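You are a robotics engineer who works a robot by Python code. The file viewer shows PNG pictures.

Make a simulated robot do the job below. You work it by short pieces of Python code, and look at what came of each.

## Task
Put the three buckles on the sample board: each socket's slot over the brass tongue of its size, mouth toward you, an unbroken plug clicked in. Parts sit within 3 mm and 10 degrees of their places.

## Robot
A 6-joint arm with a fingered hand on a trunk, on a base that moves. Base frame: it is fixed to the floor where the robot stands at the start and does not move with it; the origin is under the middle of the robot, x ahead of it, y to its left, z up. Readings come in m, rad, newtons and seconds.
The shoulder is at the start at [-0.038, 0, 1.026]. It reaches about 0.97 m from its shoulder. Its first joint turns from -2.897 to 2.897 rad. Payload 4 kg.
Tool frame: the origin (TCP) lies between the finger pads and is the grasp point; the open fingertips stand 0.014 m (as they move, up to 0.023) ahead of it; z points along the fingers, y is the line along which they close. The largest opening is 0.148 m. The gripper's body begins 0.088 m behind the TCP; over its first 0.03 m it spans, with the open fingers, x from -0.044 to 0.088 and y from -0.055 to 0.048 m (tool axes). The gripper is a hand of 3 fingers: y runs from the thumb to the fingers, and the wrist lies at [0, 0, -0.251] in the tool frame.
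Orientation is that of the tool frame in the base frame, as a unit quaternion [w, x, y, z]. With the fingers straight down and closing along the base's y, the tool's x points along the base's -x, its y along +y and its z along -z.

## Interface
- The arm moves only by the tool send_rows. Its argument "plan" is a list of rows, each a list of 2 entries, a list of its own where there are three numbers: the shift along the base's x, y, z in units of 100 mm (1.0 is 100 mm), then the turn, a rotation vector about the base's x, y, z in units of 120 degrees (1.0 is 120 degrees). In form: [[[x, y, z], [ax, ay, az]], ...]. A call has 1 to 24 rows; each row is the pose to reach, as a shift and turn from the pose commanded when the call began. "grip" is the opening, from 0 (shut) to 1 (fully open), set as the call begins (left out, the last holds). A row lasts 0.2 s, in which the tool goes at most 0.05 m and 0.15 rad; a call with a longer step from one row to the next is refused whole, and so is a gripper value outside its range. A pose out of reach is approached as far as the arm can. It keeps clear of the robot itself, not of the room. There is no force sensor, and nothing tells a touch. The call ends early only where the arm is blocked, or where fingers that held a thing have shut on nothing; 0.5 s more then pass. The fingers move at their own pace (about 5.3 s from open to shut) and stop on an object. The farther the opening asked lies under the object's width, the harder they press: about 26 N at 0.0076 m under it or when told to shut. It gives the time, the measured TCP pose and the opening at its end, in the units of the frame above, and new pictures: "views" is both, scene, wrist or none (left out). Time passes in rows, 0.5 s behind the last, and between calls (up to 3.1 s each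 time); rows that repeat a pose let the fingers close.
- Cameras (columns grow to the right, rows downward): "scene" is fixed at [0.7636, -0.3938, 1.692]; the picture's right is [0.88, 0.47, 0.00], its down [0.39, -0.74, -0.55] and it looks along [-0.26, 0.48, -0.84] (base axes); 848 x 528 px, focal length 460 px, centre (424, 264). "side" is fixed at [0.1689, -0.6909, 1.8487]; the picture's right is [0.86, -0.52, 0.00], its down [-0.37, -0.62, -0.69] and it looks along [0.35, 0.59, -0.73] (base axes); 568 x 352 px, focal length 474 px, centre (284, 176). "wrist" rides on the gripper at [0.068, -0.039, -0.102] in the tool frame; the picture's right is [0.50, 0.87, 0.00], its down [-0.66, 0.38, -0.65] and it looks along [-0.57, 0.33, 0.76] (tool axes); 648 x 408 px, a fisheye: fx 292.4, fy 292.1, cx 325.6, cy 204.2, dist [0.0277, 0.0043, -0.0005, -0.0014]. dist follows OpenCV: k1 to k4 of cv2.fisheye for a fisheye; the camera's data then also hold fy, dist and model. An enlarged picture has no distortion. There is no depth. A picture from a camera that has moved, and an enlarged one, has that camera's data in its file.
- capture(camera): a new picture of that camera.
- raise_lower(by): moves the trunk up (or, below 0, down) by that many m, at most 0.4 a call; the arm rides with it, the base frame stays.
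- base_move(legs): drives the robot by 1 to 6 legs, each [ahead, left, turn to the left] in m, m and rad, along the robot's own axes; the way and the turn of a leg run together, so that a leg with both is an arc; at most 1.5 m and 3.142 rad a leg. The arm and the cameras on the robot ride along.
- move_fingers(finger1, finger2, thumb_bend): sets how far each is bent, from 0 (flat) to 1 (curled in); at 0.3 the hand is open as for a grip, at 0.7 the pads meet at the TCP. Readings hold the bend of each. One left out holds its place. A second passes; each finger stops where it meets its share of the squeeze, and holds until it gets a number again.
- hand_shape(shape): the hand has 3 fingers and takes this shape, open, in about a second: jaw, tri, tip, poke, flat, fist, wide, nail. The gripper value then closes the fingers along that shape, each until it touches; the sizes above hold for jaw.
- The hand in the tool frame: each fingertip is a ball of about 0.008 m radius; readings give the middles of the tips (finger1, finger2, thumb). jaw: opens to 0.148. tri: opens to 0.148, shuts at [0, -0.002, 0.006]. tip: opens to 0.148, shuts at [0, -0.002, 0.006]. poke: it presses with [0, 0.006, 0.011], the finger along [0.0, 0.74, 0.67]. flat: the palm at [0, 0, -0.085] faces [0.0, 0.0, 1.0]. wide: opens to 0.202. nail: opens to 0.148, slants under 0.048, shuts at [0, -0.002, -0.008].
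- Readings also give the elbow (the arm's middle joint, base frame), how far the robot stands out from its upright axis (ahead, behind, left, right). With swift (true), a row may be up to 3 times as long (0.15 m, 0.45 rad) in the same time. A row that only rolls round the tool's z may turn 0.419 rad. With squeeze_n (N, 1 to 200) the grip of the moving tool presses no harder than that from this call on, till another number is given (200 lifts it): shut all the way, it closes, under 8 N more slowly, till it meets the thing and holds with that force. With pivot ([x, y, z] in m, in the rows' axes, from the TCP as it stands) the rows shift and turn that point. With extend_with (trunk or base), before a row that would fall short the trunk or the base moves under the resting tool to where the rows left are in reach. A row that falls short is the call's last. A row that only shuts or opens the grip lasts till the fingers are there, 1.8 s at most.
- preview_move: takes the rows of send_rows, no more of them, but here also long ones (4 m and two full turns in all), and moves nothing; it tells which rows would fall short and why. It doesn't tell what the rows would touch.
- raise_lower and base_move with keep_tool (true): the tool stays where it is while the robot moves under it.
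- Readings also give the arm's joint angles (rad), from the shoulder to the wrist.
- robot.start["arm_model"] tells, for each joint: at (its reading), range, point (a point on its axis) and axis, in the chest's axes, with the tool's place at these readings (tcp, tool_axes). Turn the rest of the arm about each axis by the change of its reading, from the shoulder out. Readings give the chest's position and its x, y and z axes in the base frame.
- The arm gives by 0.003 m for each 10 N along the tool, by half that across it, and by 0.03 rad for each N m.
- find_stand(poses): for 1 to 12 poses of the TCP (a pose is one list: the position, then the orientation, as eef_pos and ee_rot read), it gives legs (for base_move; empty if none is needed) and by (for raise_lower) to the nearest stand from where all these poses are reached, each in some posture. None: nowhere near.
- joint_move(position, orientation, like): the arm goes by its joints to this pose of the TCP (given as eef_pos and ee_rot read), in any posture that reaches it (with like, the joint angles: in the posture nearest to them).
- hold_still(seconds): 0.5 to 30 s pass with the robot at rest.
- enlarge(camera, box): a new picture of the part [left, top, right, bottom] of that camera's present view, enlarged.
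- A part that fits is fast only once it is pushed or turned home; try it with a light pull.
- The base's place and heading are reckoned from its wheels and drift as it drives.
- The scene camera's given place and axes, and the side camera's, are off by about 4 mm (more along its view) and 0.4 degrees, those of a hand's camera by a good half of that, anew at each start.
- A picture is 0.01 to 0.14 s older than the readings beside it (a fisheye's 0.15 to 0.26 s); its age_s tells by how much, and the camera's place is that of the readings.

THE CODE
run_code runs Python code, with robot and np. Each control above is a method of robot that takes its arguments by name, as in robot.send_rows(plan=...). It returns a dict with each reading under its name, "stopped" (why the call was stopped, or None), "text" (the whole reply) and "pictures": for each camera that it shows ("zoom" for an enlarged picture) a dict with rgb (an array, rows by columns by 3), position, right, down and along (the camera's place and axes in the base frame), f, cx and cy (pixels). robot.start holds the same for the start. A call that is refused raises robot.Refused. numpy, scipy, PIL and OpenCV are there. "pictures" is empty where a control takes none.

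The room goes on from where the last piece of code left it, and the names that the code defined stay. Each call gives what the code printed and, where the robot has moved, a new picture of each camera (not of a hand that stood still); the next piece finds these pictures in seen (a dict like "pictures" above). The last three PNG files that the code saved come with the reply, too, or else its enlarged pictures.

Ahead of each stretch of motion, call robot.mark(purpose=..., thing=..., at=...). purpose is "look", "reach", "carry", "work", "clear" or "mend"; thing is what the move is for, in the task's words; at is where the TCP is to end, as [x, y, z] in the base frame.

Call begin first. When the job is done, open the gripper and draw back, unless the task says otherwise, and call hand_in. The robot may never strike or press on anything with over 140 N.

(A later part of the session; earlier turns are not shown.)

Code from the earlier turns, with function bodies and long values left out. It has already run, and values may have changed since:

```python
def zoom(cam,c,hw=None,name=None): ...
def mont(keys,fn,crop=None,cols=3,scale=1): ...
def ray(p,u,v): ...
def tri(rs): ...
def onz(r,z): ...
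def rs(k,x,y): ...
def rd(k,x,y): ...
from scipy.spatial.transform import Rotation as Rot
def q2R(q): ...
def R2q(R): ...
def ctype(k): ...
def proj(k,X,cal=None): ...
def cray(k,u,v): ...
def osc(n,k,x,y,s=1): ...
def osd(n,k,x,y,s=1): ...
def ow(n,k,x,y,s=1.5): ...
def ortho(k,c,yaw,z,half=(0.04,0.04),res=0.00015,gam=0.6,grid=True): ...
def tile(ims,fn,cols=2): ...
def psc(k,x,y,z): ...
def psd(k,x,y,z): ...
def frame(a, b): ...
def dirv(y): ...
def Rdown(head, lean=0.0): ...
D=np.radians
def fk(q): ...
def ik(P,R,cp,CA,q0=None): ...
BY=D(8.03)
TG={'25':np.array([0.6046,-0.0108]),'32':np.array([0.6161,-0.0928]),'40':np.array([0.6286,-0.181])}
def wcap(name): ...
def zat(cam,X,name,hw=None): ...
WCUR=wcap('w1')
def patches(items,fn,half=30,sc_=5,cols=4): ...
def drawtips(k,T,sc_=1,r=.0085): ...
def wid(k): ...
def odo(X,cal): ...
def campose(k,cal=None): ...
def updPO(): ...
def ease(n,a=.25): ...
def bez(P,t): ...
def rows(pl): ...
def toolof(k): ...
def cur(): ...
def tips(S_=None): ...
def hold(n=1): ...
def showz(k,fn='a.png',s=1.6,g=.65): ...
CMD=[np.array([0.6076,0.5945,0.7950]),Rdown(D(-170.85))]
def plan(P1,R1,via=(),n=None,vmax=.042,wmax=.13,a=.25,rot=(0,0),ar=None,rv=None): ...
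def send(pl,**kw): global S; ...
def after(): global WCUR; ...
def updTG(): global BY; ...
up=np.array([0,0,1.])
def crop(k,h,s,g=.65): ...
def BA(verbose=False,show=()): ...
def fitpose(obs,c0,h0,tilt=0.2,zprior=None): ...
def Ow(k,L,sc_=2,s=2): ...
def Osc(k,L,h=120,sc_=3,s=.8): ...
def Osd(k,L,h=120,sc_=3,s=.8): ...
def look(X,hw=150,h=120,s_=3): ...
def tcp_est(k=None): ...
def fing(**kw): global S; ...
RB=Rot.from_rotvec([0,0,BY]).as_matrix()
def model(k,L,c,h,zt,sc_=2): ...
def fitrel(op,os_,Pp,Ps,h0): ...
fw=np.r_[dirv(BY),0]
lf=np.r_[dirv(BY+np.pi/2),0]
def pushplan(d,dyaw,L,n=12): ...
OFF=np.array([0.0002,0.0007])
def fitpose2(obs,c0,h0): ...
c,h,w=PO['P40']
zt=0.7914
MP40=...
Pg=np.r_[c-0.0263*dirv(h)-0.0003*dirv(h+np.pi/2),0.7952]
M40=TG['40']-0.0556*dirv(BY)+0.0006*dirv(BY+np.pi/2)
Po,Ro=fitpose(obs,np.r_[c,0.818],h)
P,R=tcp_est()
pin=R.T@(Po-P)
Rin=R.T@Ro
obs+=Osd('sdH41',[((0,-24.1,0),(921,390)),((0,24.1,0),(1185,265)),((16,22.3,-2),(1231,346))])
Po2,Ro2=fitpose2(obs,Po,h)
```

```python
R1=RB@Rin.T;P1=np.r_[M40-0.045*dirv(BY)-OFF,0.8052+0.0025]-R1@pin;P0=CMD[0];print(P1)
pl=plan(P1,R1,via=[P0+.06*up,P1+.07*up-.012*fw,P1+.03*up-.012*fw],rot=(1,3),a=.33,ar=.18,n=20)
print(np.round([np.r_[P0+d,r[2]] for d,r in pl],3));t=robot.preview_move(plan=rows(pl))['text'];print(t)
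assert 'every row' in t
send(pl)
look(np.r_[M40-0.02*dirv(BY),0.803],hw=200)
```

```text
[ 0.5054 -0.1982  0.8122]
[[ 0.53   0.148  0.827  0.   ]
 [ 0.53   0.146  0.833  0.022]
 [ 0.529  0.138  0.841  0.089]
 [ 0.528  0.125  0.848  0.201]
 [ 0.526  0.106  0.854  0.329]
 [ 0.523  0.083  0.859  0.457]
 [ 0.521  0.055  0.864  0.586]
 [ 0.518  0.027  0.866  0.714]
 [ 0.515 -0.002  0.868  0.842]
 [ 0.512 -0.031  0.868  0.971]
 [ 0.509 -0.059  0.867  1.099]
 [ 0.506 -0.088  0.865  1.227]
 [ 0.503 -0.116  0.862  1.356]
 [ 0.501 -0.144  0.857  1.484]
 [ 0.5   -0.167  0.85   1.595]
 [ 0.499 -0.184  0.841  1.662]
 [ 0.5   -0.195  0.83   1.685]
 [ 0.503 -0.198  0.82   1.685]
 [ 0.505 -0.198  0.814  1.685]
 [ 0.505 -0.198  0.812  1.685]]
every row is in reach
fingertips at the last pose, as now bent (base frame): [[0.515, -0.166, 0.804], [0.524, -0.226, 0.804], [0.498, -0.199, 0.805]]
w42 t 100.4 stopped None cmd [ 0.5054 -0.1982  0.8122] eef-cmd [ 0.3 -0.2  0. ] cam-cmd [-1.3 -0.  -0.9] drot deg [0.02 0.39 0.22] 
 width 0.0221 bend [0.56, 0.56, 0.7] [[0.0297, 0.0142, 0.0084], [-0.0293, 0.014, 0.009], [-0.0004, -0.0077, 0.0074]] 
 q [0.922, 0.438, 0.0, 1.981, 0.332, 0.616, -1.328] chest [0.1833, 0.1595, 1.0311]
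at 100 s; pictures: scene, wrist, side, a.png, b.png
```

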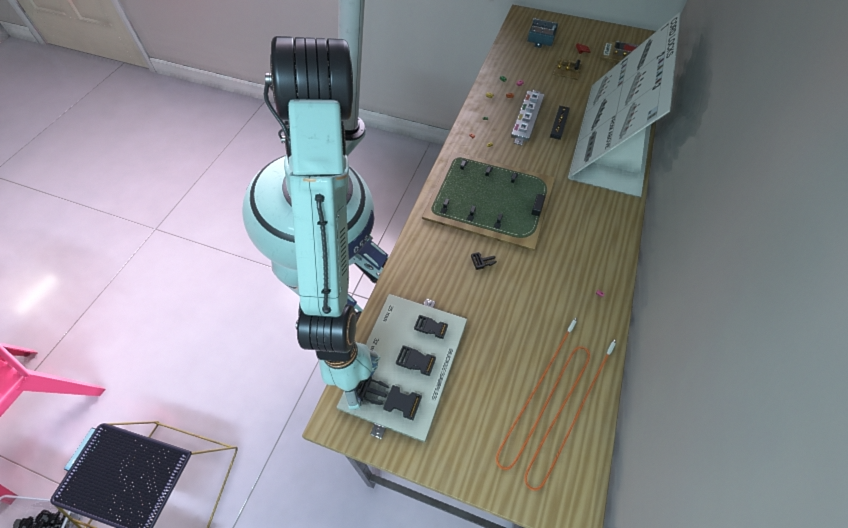

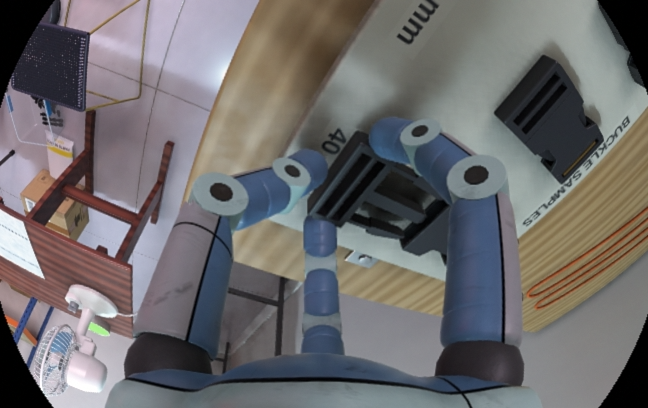

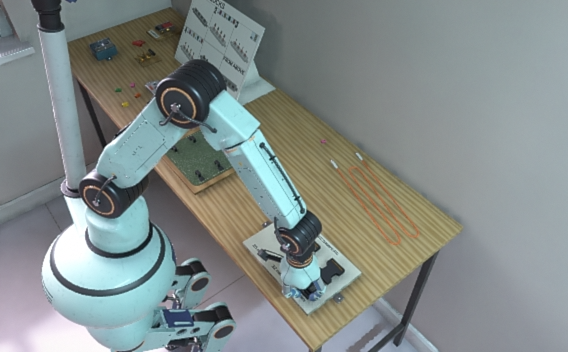

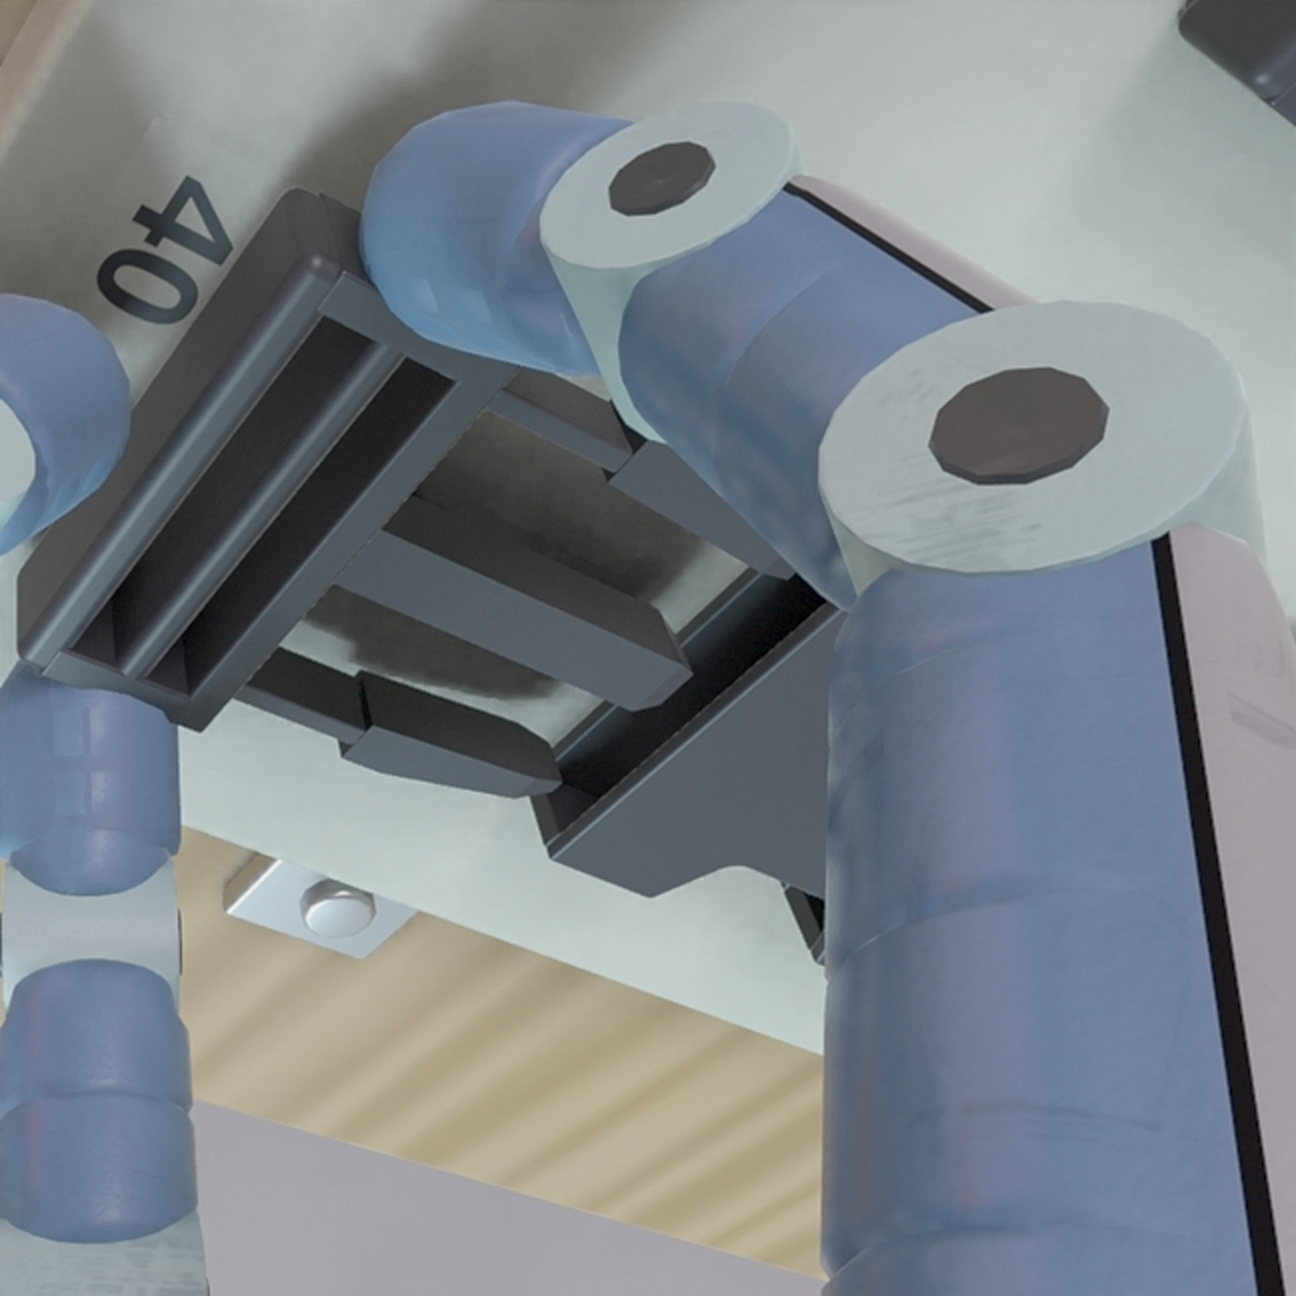

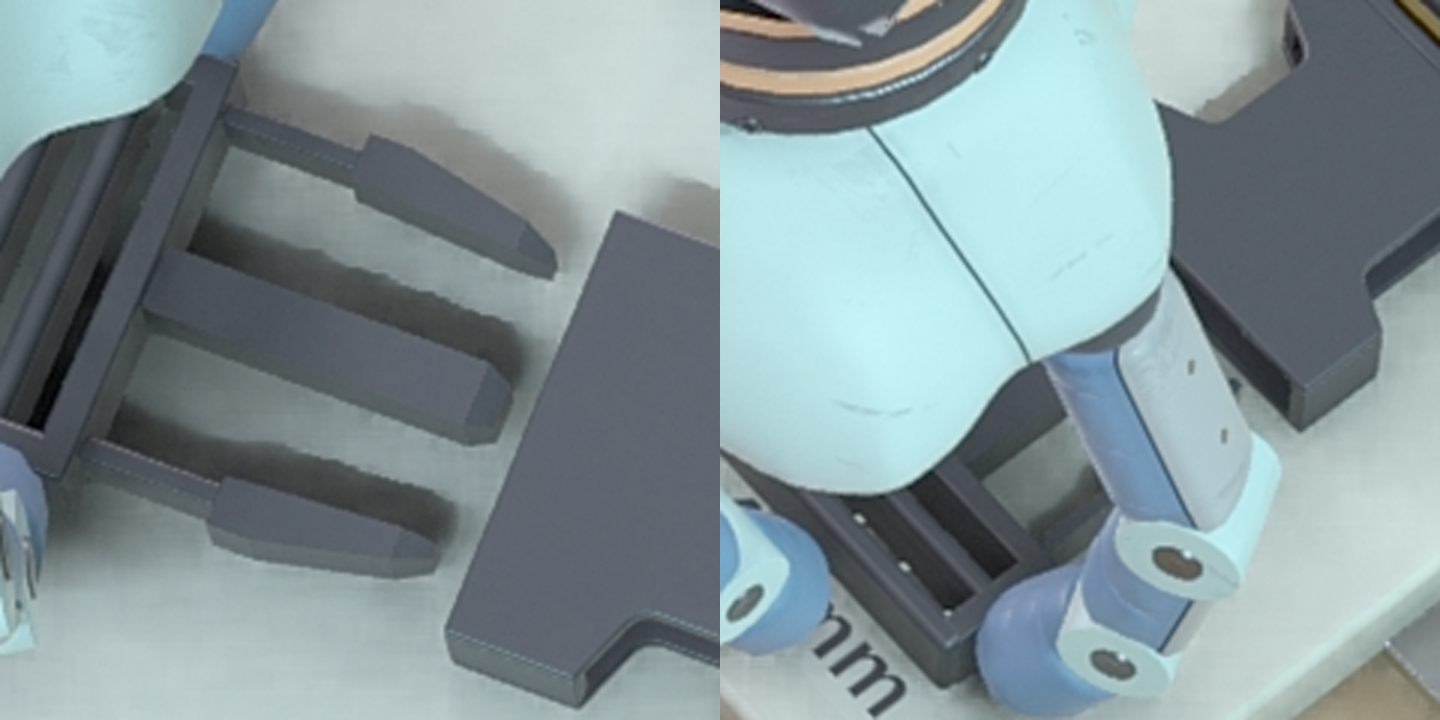

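```python
op=Ow('w42z',zip(MP40,[(201,732),(459,380),(190,698),(342,271),(42,676),(634,712),(343,757),(759,573)]),s=1)
op+=Osc('scH42',[((0,24.1,0),(236,64)),((0,-24.1,0),(61,476)),((-3.5,-20.5,0),(44,435)),((16,-22.3,-2),(206,519)),((16,22.3,-2),(371,133)),((38,-3.5,-2),(464,421)),((38,3.5,-2),(490,361))])
op+=Osd('sdH42',[((-3.5,-20.5,0),(1020,560))])
os_=Ow('w42z',[((0,-24.2,0),(551,859)),((14.9,-24.2,0),(651,898))],s=1)
os_+=Osc('scH42',[((0,24.2,0),(617,210)),((0,-24.2,0),(444,629)),((14.9,-24.2,0),(577,674)),((0,-24.2,-11.4),(449,659))])
os_+=Osd('sdH42',[((0,-24.2,0),(1305,386)),((0,-24.2,-11.4),(1303,432)),((14.9,-24.2,0),(1382,330))])
Pp,Rp,Ps,Rs=fitrel(op,os_,np.r_[M40-.045*dirv(BY),.806],np.r_[M40,.805],BY)
print('tip',Rs.T@(Pp+Rp@[.041,0,0]-Ps)*1e3)
```

```text
plug [ 0.5293 -0.1941  0.8064] [ 7.9069  0.1522 -0.106 ] socket [ 0.574  -0.1885  0.805 ] 7.8617177145613315 w [ 0.0013  0.0012 -0.      0.0021 -0.0016 -0.0017] 
rel [-45.0471   0.5196   1.3714] 
res [ 0.3  0.4  0.7 -0.4  0.3 -0.2 -0.7  0.9  0.7 -1.1 -1.1 -0.3 -0.2  0.4
  2.  -0.6  0.8  1.  -0.3  0.2  0.  -0.4 -0.1 -1.  -1.7  0.9 -0.8  0.3
 -1.3  0.1  0.9 -0.8 -1.5  0.4 -0.5  0.4 -0.4 -0.3  1.1 -0.1 -0.3  1.1
  2.2 -0.1 -0.6  0.7 -1.9 -0.8  0.1 -0.6  1.3  1.2 -0.   0.7 -0.5 -0.6]
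tip [-4.0472  0.5519  1.2625]
at 100 s; pictures: none, as the robot has not moved
```

```python
d=-0.0005*lf-0.0011*up
robot.mark(purpose='work',thing='40 mm plug',at=[float(x) for x in CMD[0]+d+0.0492*fw])
send(pushplan(d,0,0.0492,n=13))
look(np.r_[M40+0.01*dirv(BY),0.803],hw=200)
tile([ortho(k,M40+0.018*dirv(BY),BY,z,(.028,.028),.00009) for k,z in [(WCUR+'z',0.8052),('scH'+WCUR[1:],0.8032)]],'c.png')
```

```text
w43 t 103.3 stopped None cmd [ 0.5543 -0.1921  0.8111] eef-cmd [-1.9  0.2  0.9] cam-cmd [-1.7  0.4 -0.2] drot deg [0.18 0.09 0.22] 
 width 0.0213 bend [0.56, 0.56, 0.7] [[0.0301, 0.0122, 0.0094], [-0.03, 0.0115, 0.0102], [-0.0004, -0.0077, 0.0074]] 
 q [0.838, 0.475, 0.0, 1.887, 0.305, 0.653, -1.216] chest [0.183, 0.1594, 1.031]
at 103 s; pictures: scene, wrist, side, a.png, b.png, c.png
```

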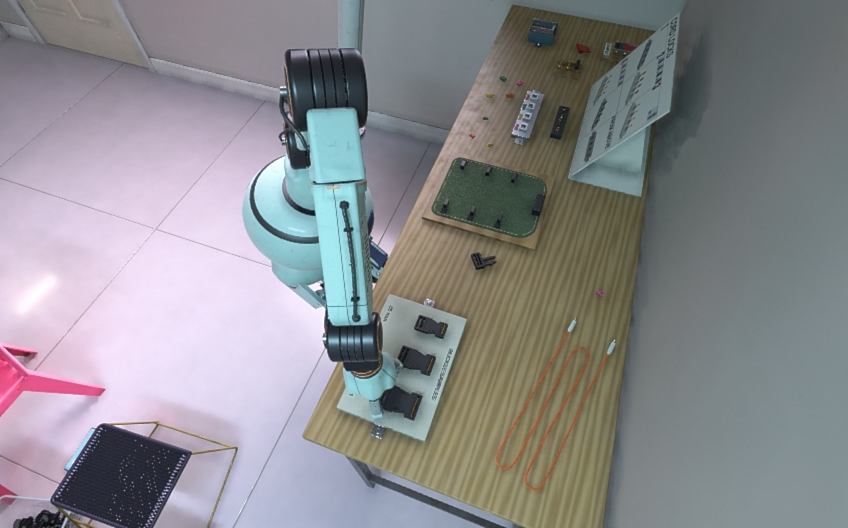

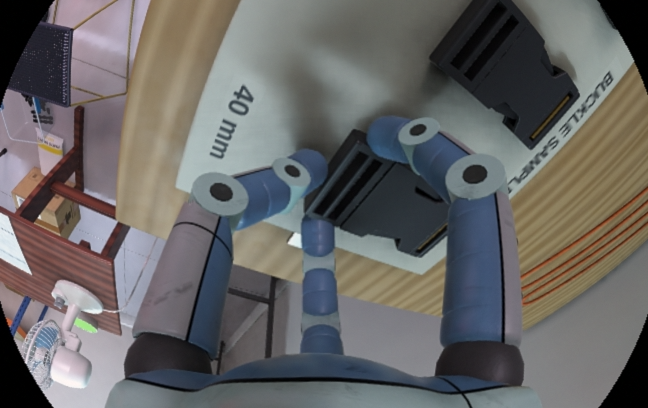

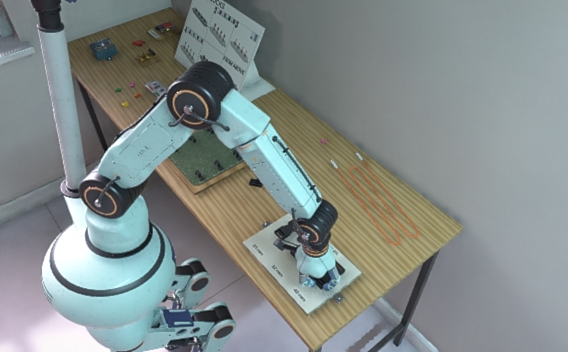

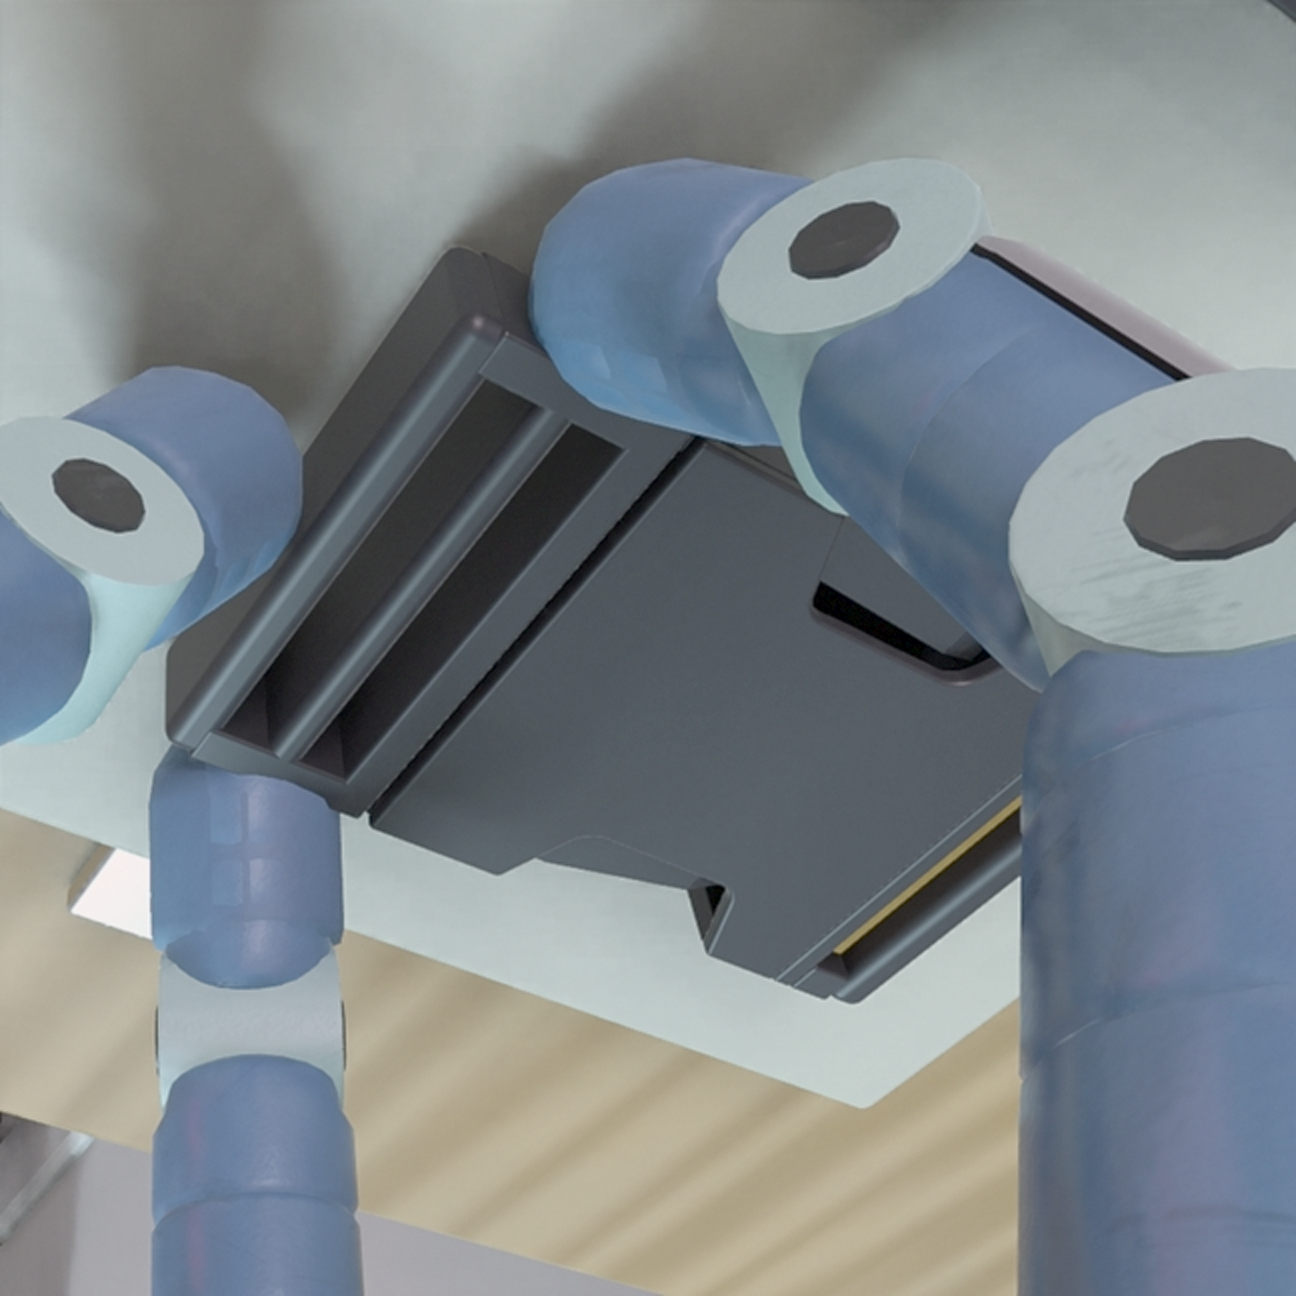

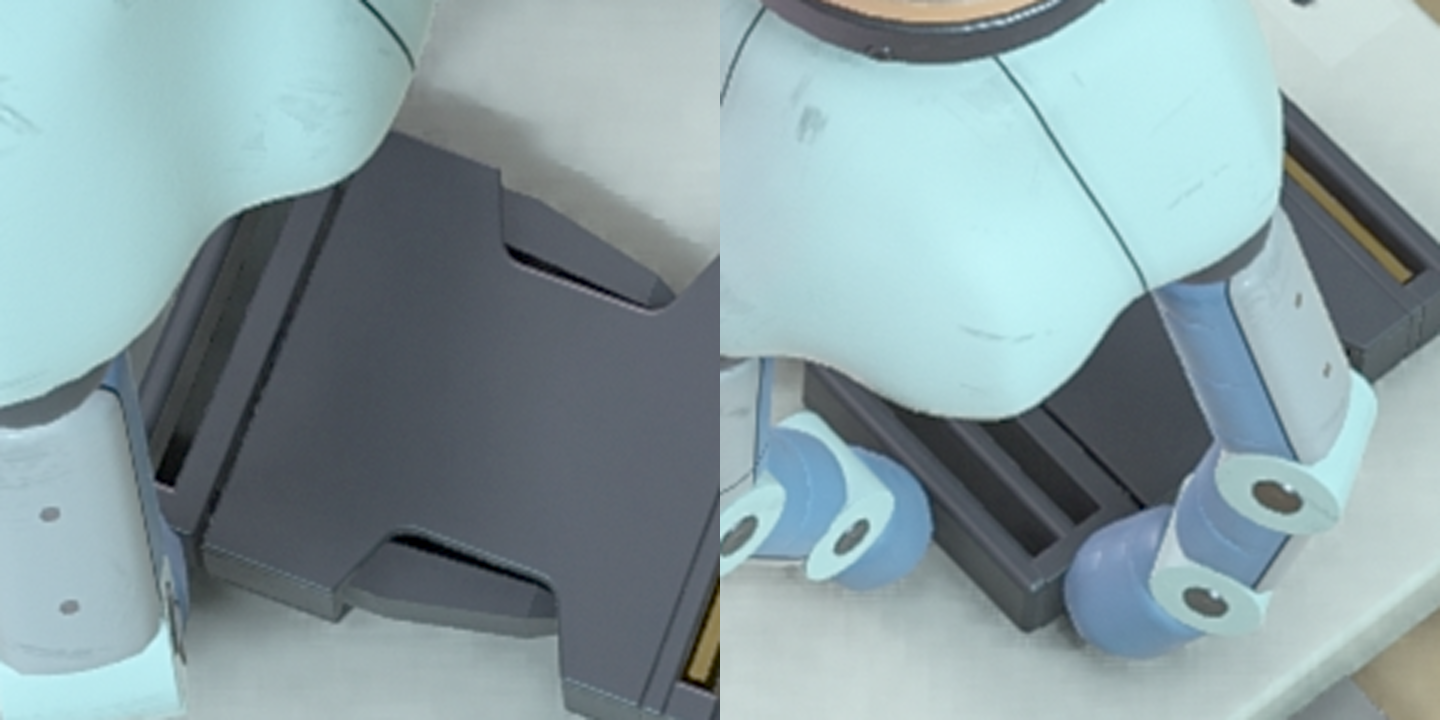

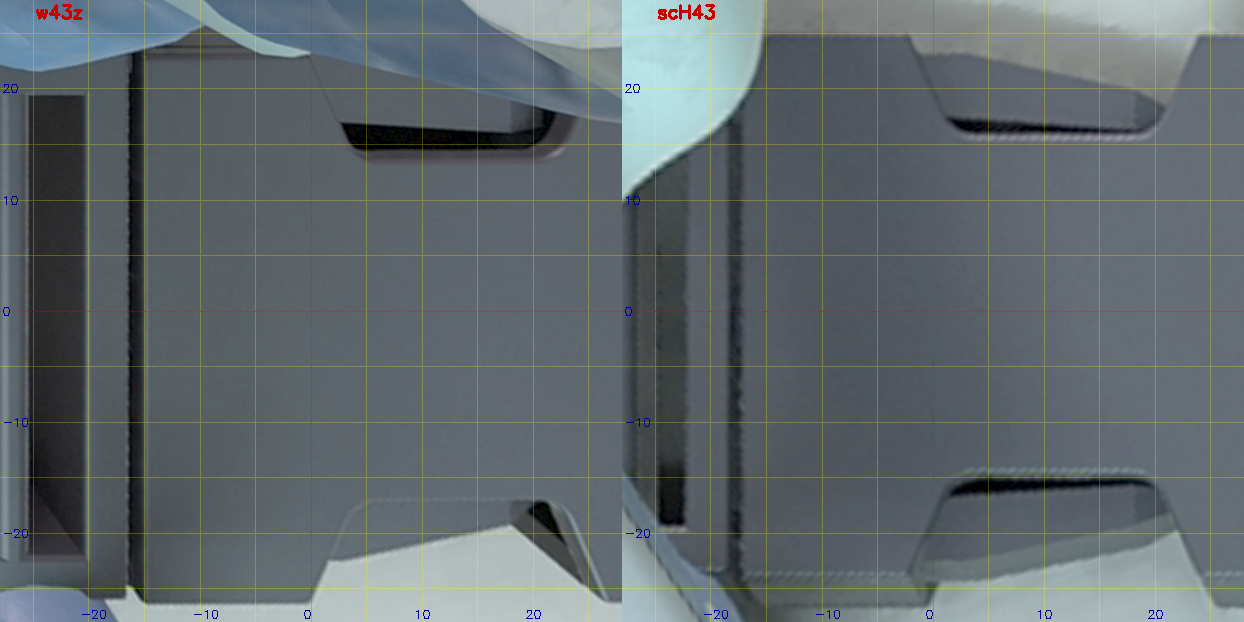

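```python
robot.mark(purpose='work',thing='40 mm plug',at=[float(x) for x in CMD[0]+0.0025*fw])
send(plan(CMD[0]+0.0025*fw,CMD[1],n=3,a=.4))
look(np.r_[M40+0.01*dirv(BY),0.803],hw=200)
tile([ortho(k,M40+0.018*dirv(BY),BY,z,(.028,.028),.00009) for k,z in [(WCUR+'z',0.8052),('scH'+WCUR[1:],0.8032)]],'c.png')
```

```text
w44 t 103.9 stopped None cmd [ 0.5567 -0.1918  0.8111] eef-cmd [-2.4  0.7 -0.1] cam-cmd [-3.6  0.5  0.1] drot deg [0.14 0.03 0.28] 
 width 0.0205 bend [0.57, 0.56, 0.7] [[0.0298, 0.0115, 0.009], [-0.0298, 0.0113, 0.0087], [-0.0004, -0.0077, 0.0074]] 
 q [0.834, 0.476, 0.0, 1.881, 0.302, 0.654, -1.21] chest [0.1828, 0.1594, 1.031]
at 104 s; pictures: scene, wrist, side, a.png, b.png, c.png
```

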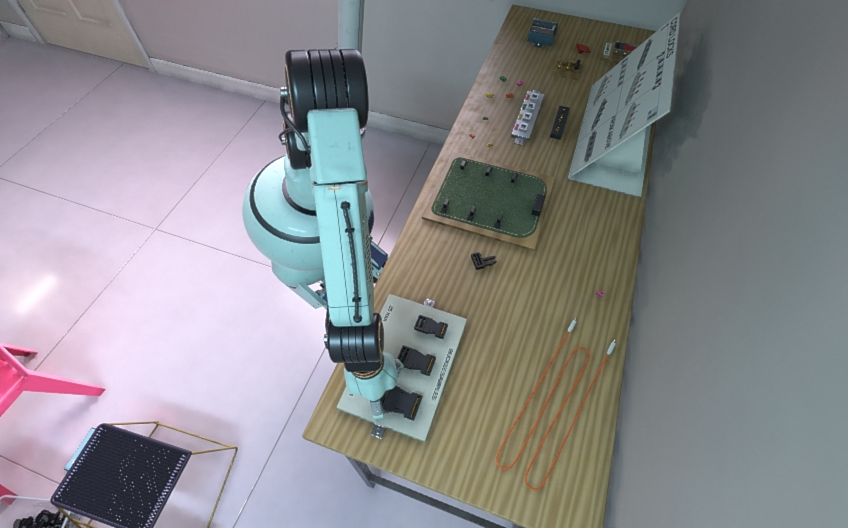

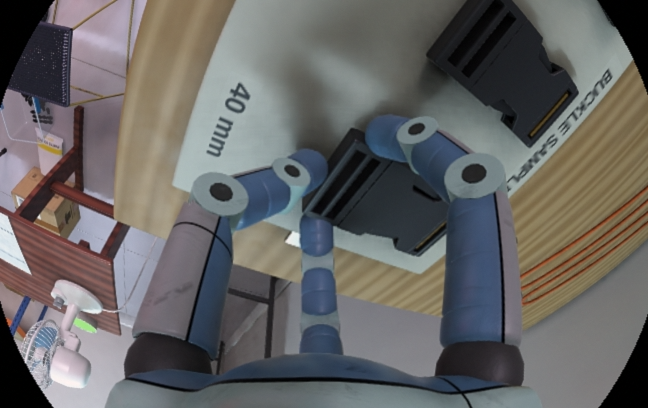

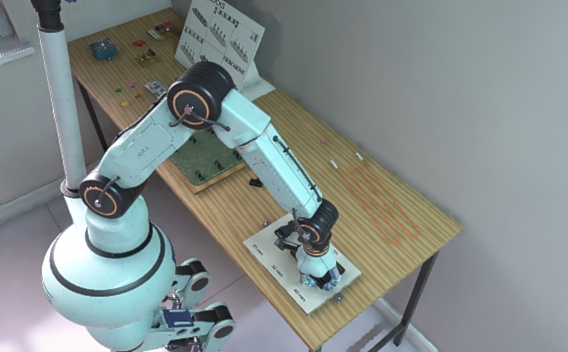

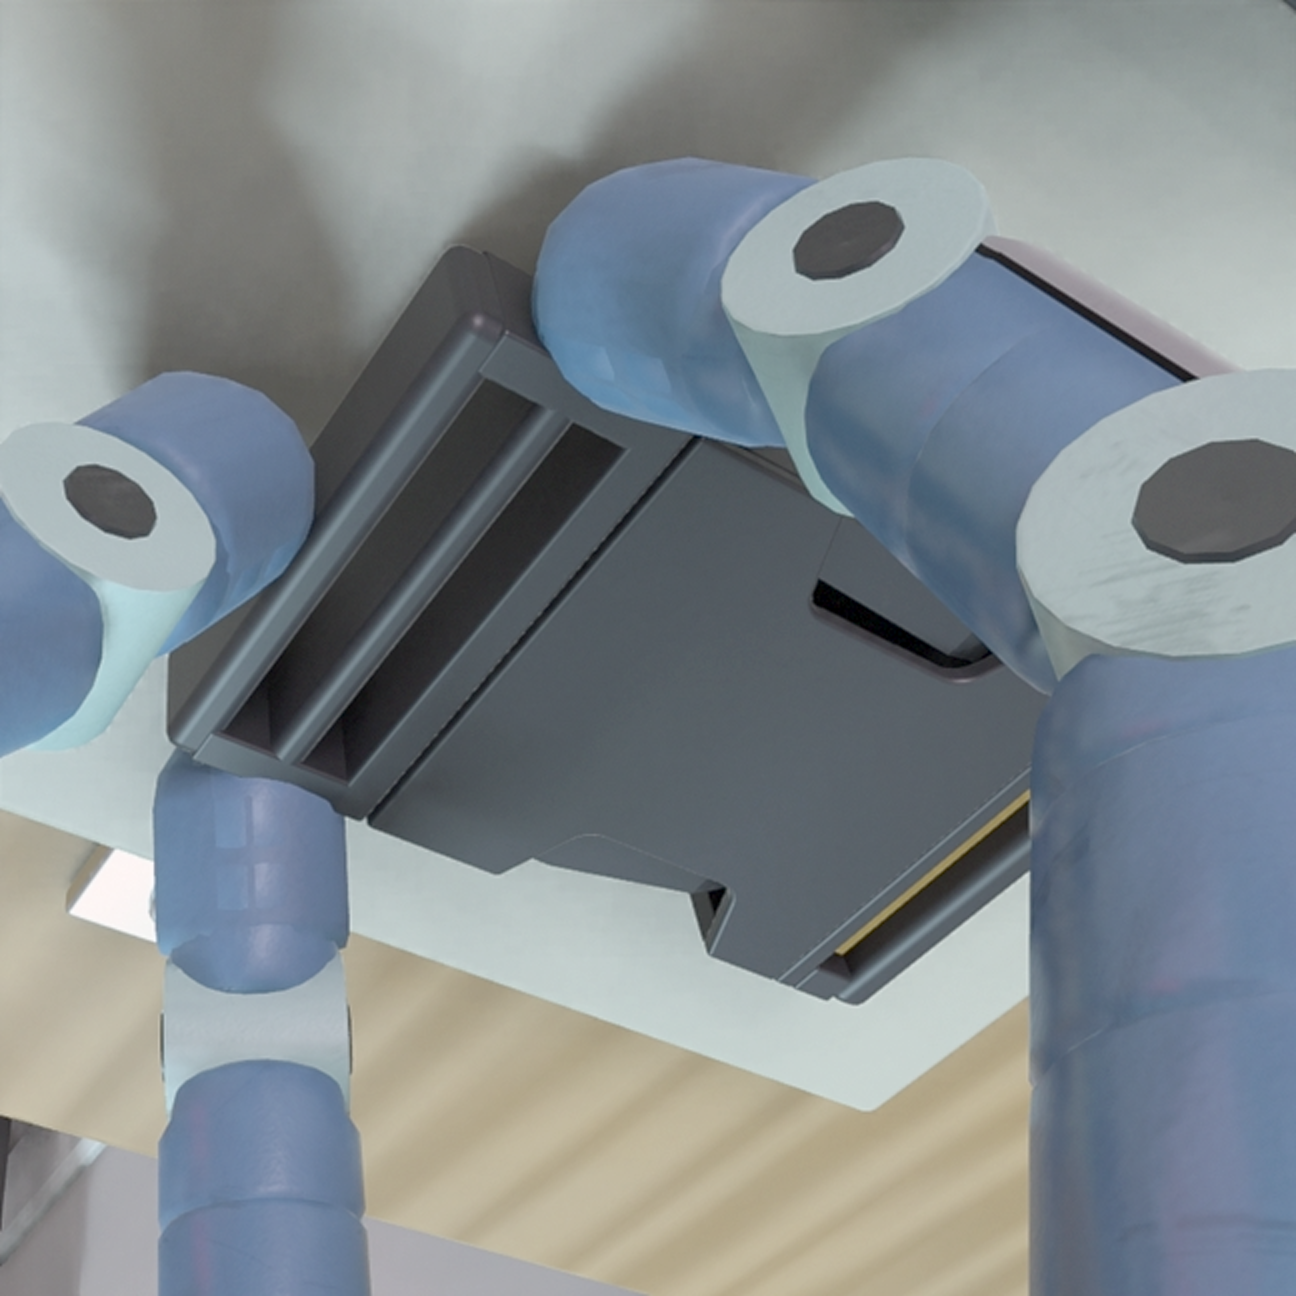

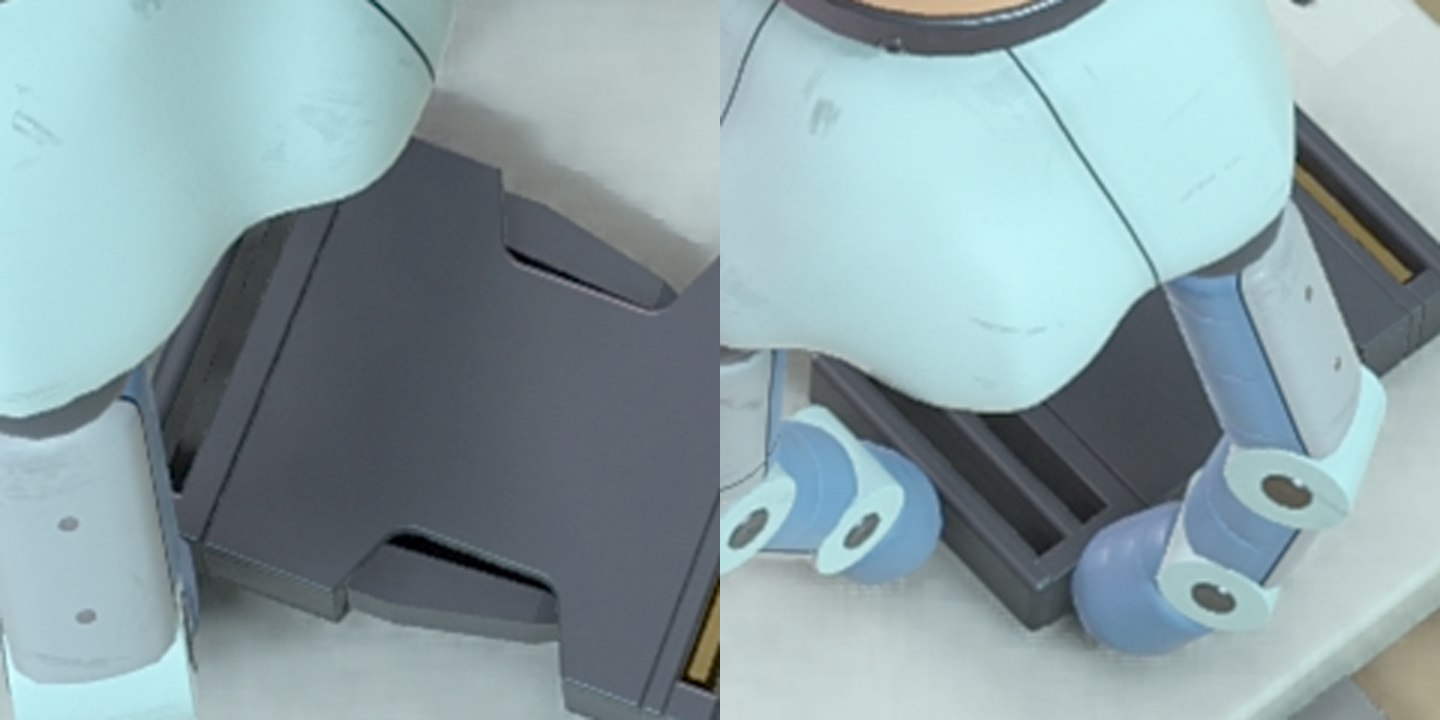

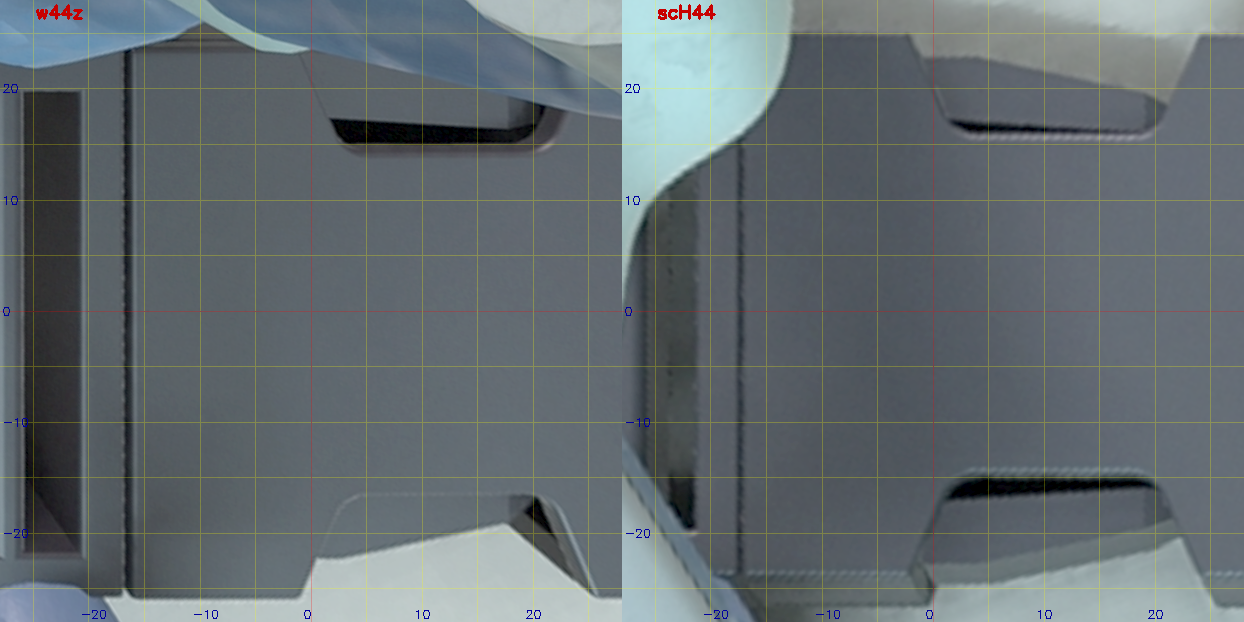

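```python
robot.mark(purpose='work',thing='40 mm plug',at=[float(x) for x in CMD[0]-0.0088*fw])
send(plan(CMD[0]-0.0088*fw,CMD[1],n=5,a=.4))
look(np.r_[M40+0.02*dirv(BY),0.803],hw=200)
tile([ortho(k,M40+0.027*dirv(BY),BY,z,(.038,.028),.00011) for k,z in [(WCUR+'z',0.805),('scH'+WCUR[1:],0.805),('w44z',0.805),('scH44',0.805)]],'c.png')
```

```text
w45 t 105.0 stopped None cmd [ 0.548  -0.193   0.8111] eef-cmd [0.9 0.3 0. ] cam-cmd [1.5 0.2 0.6] drot deg [ 0.17 -0.13  0.33] 
 width 0.0223 bend [0.56, 0.56, 0.7] [[0.0298, 0.0147, 0.0086], [-0.0296, 0.0143, 0.0091], [-0.0004, -0.0077, 0.0074]] 
 q [0.846, 0.469, 0.0, 1.897, 0.312, 0.648, -1.23] chest [0.1835, 0.1595, 1.0311]
at 105 s; pictures: scene, wrist, side, a.png, b.png, c.png
```

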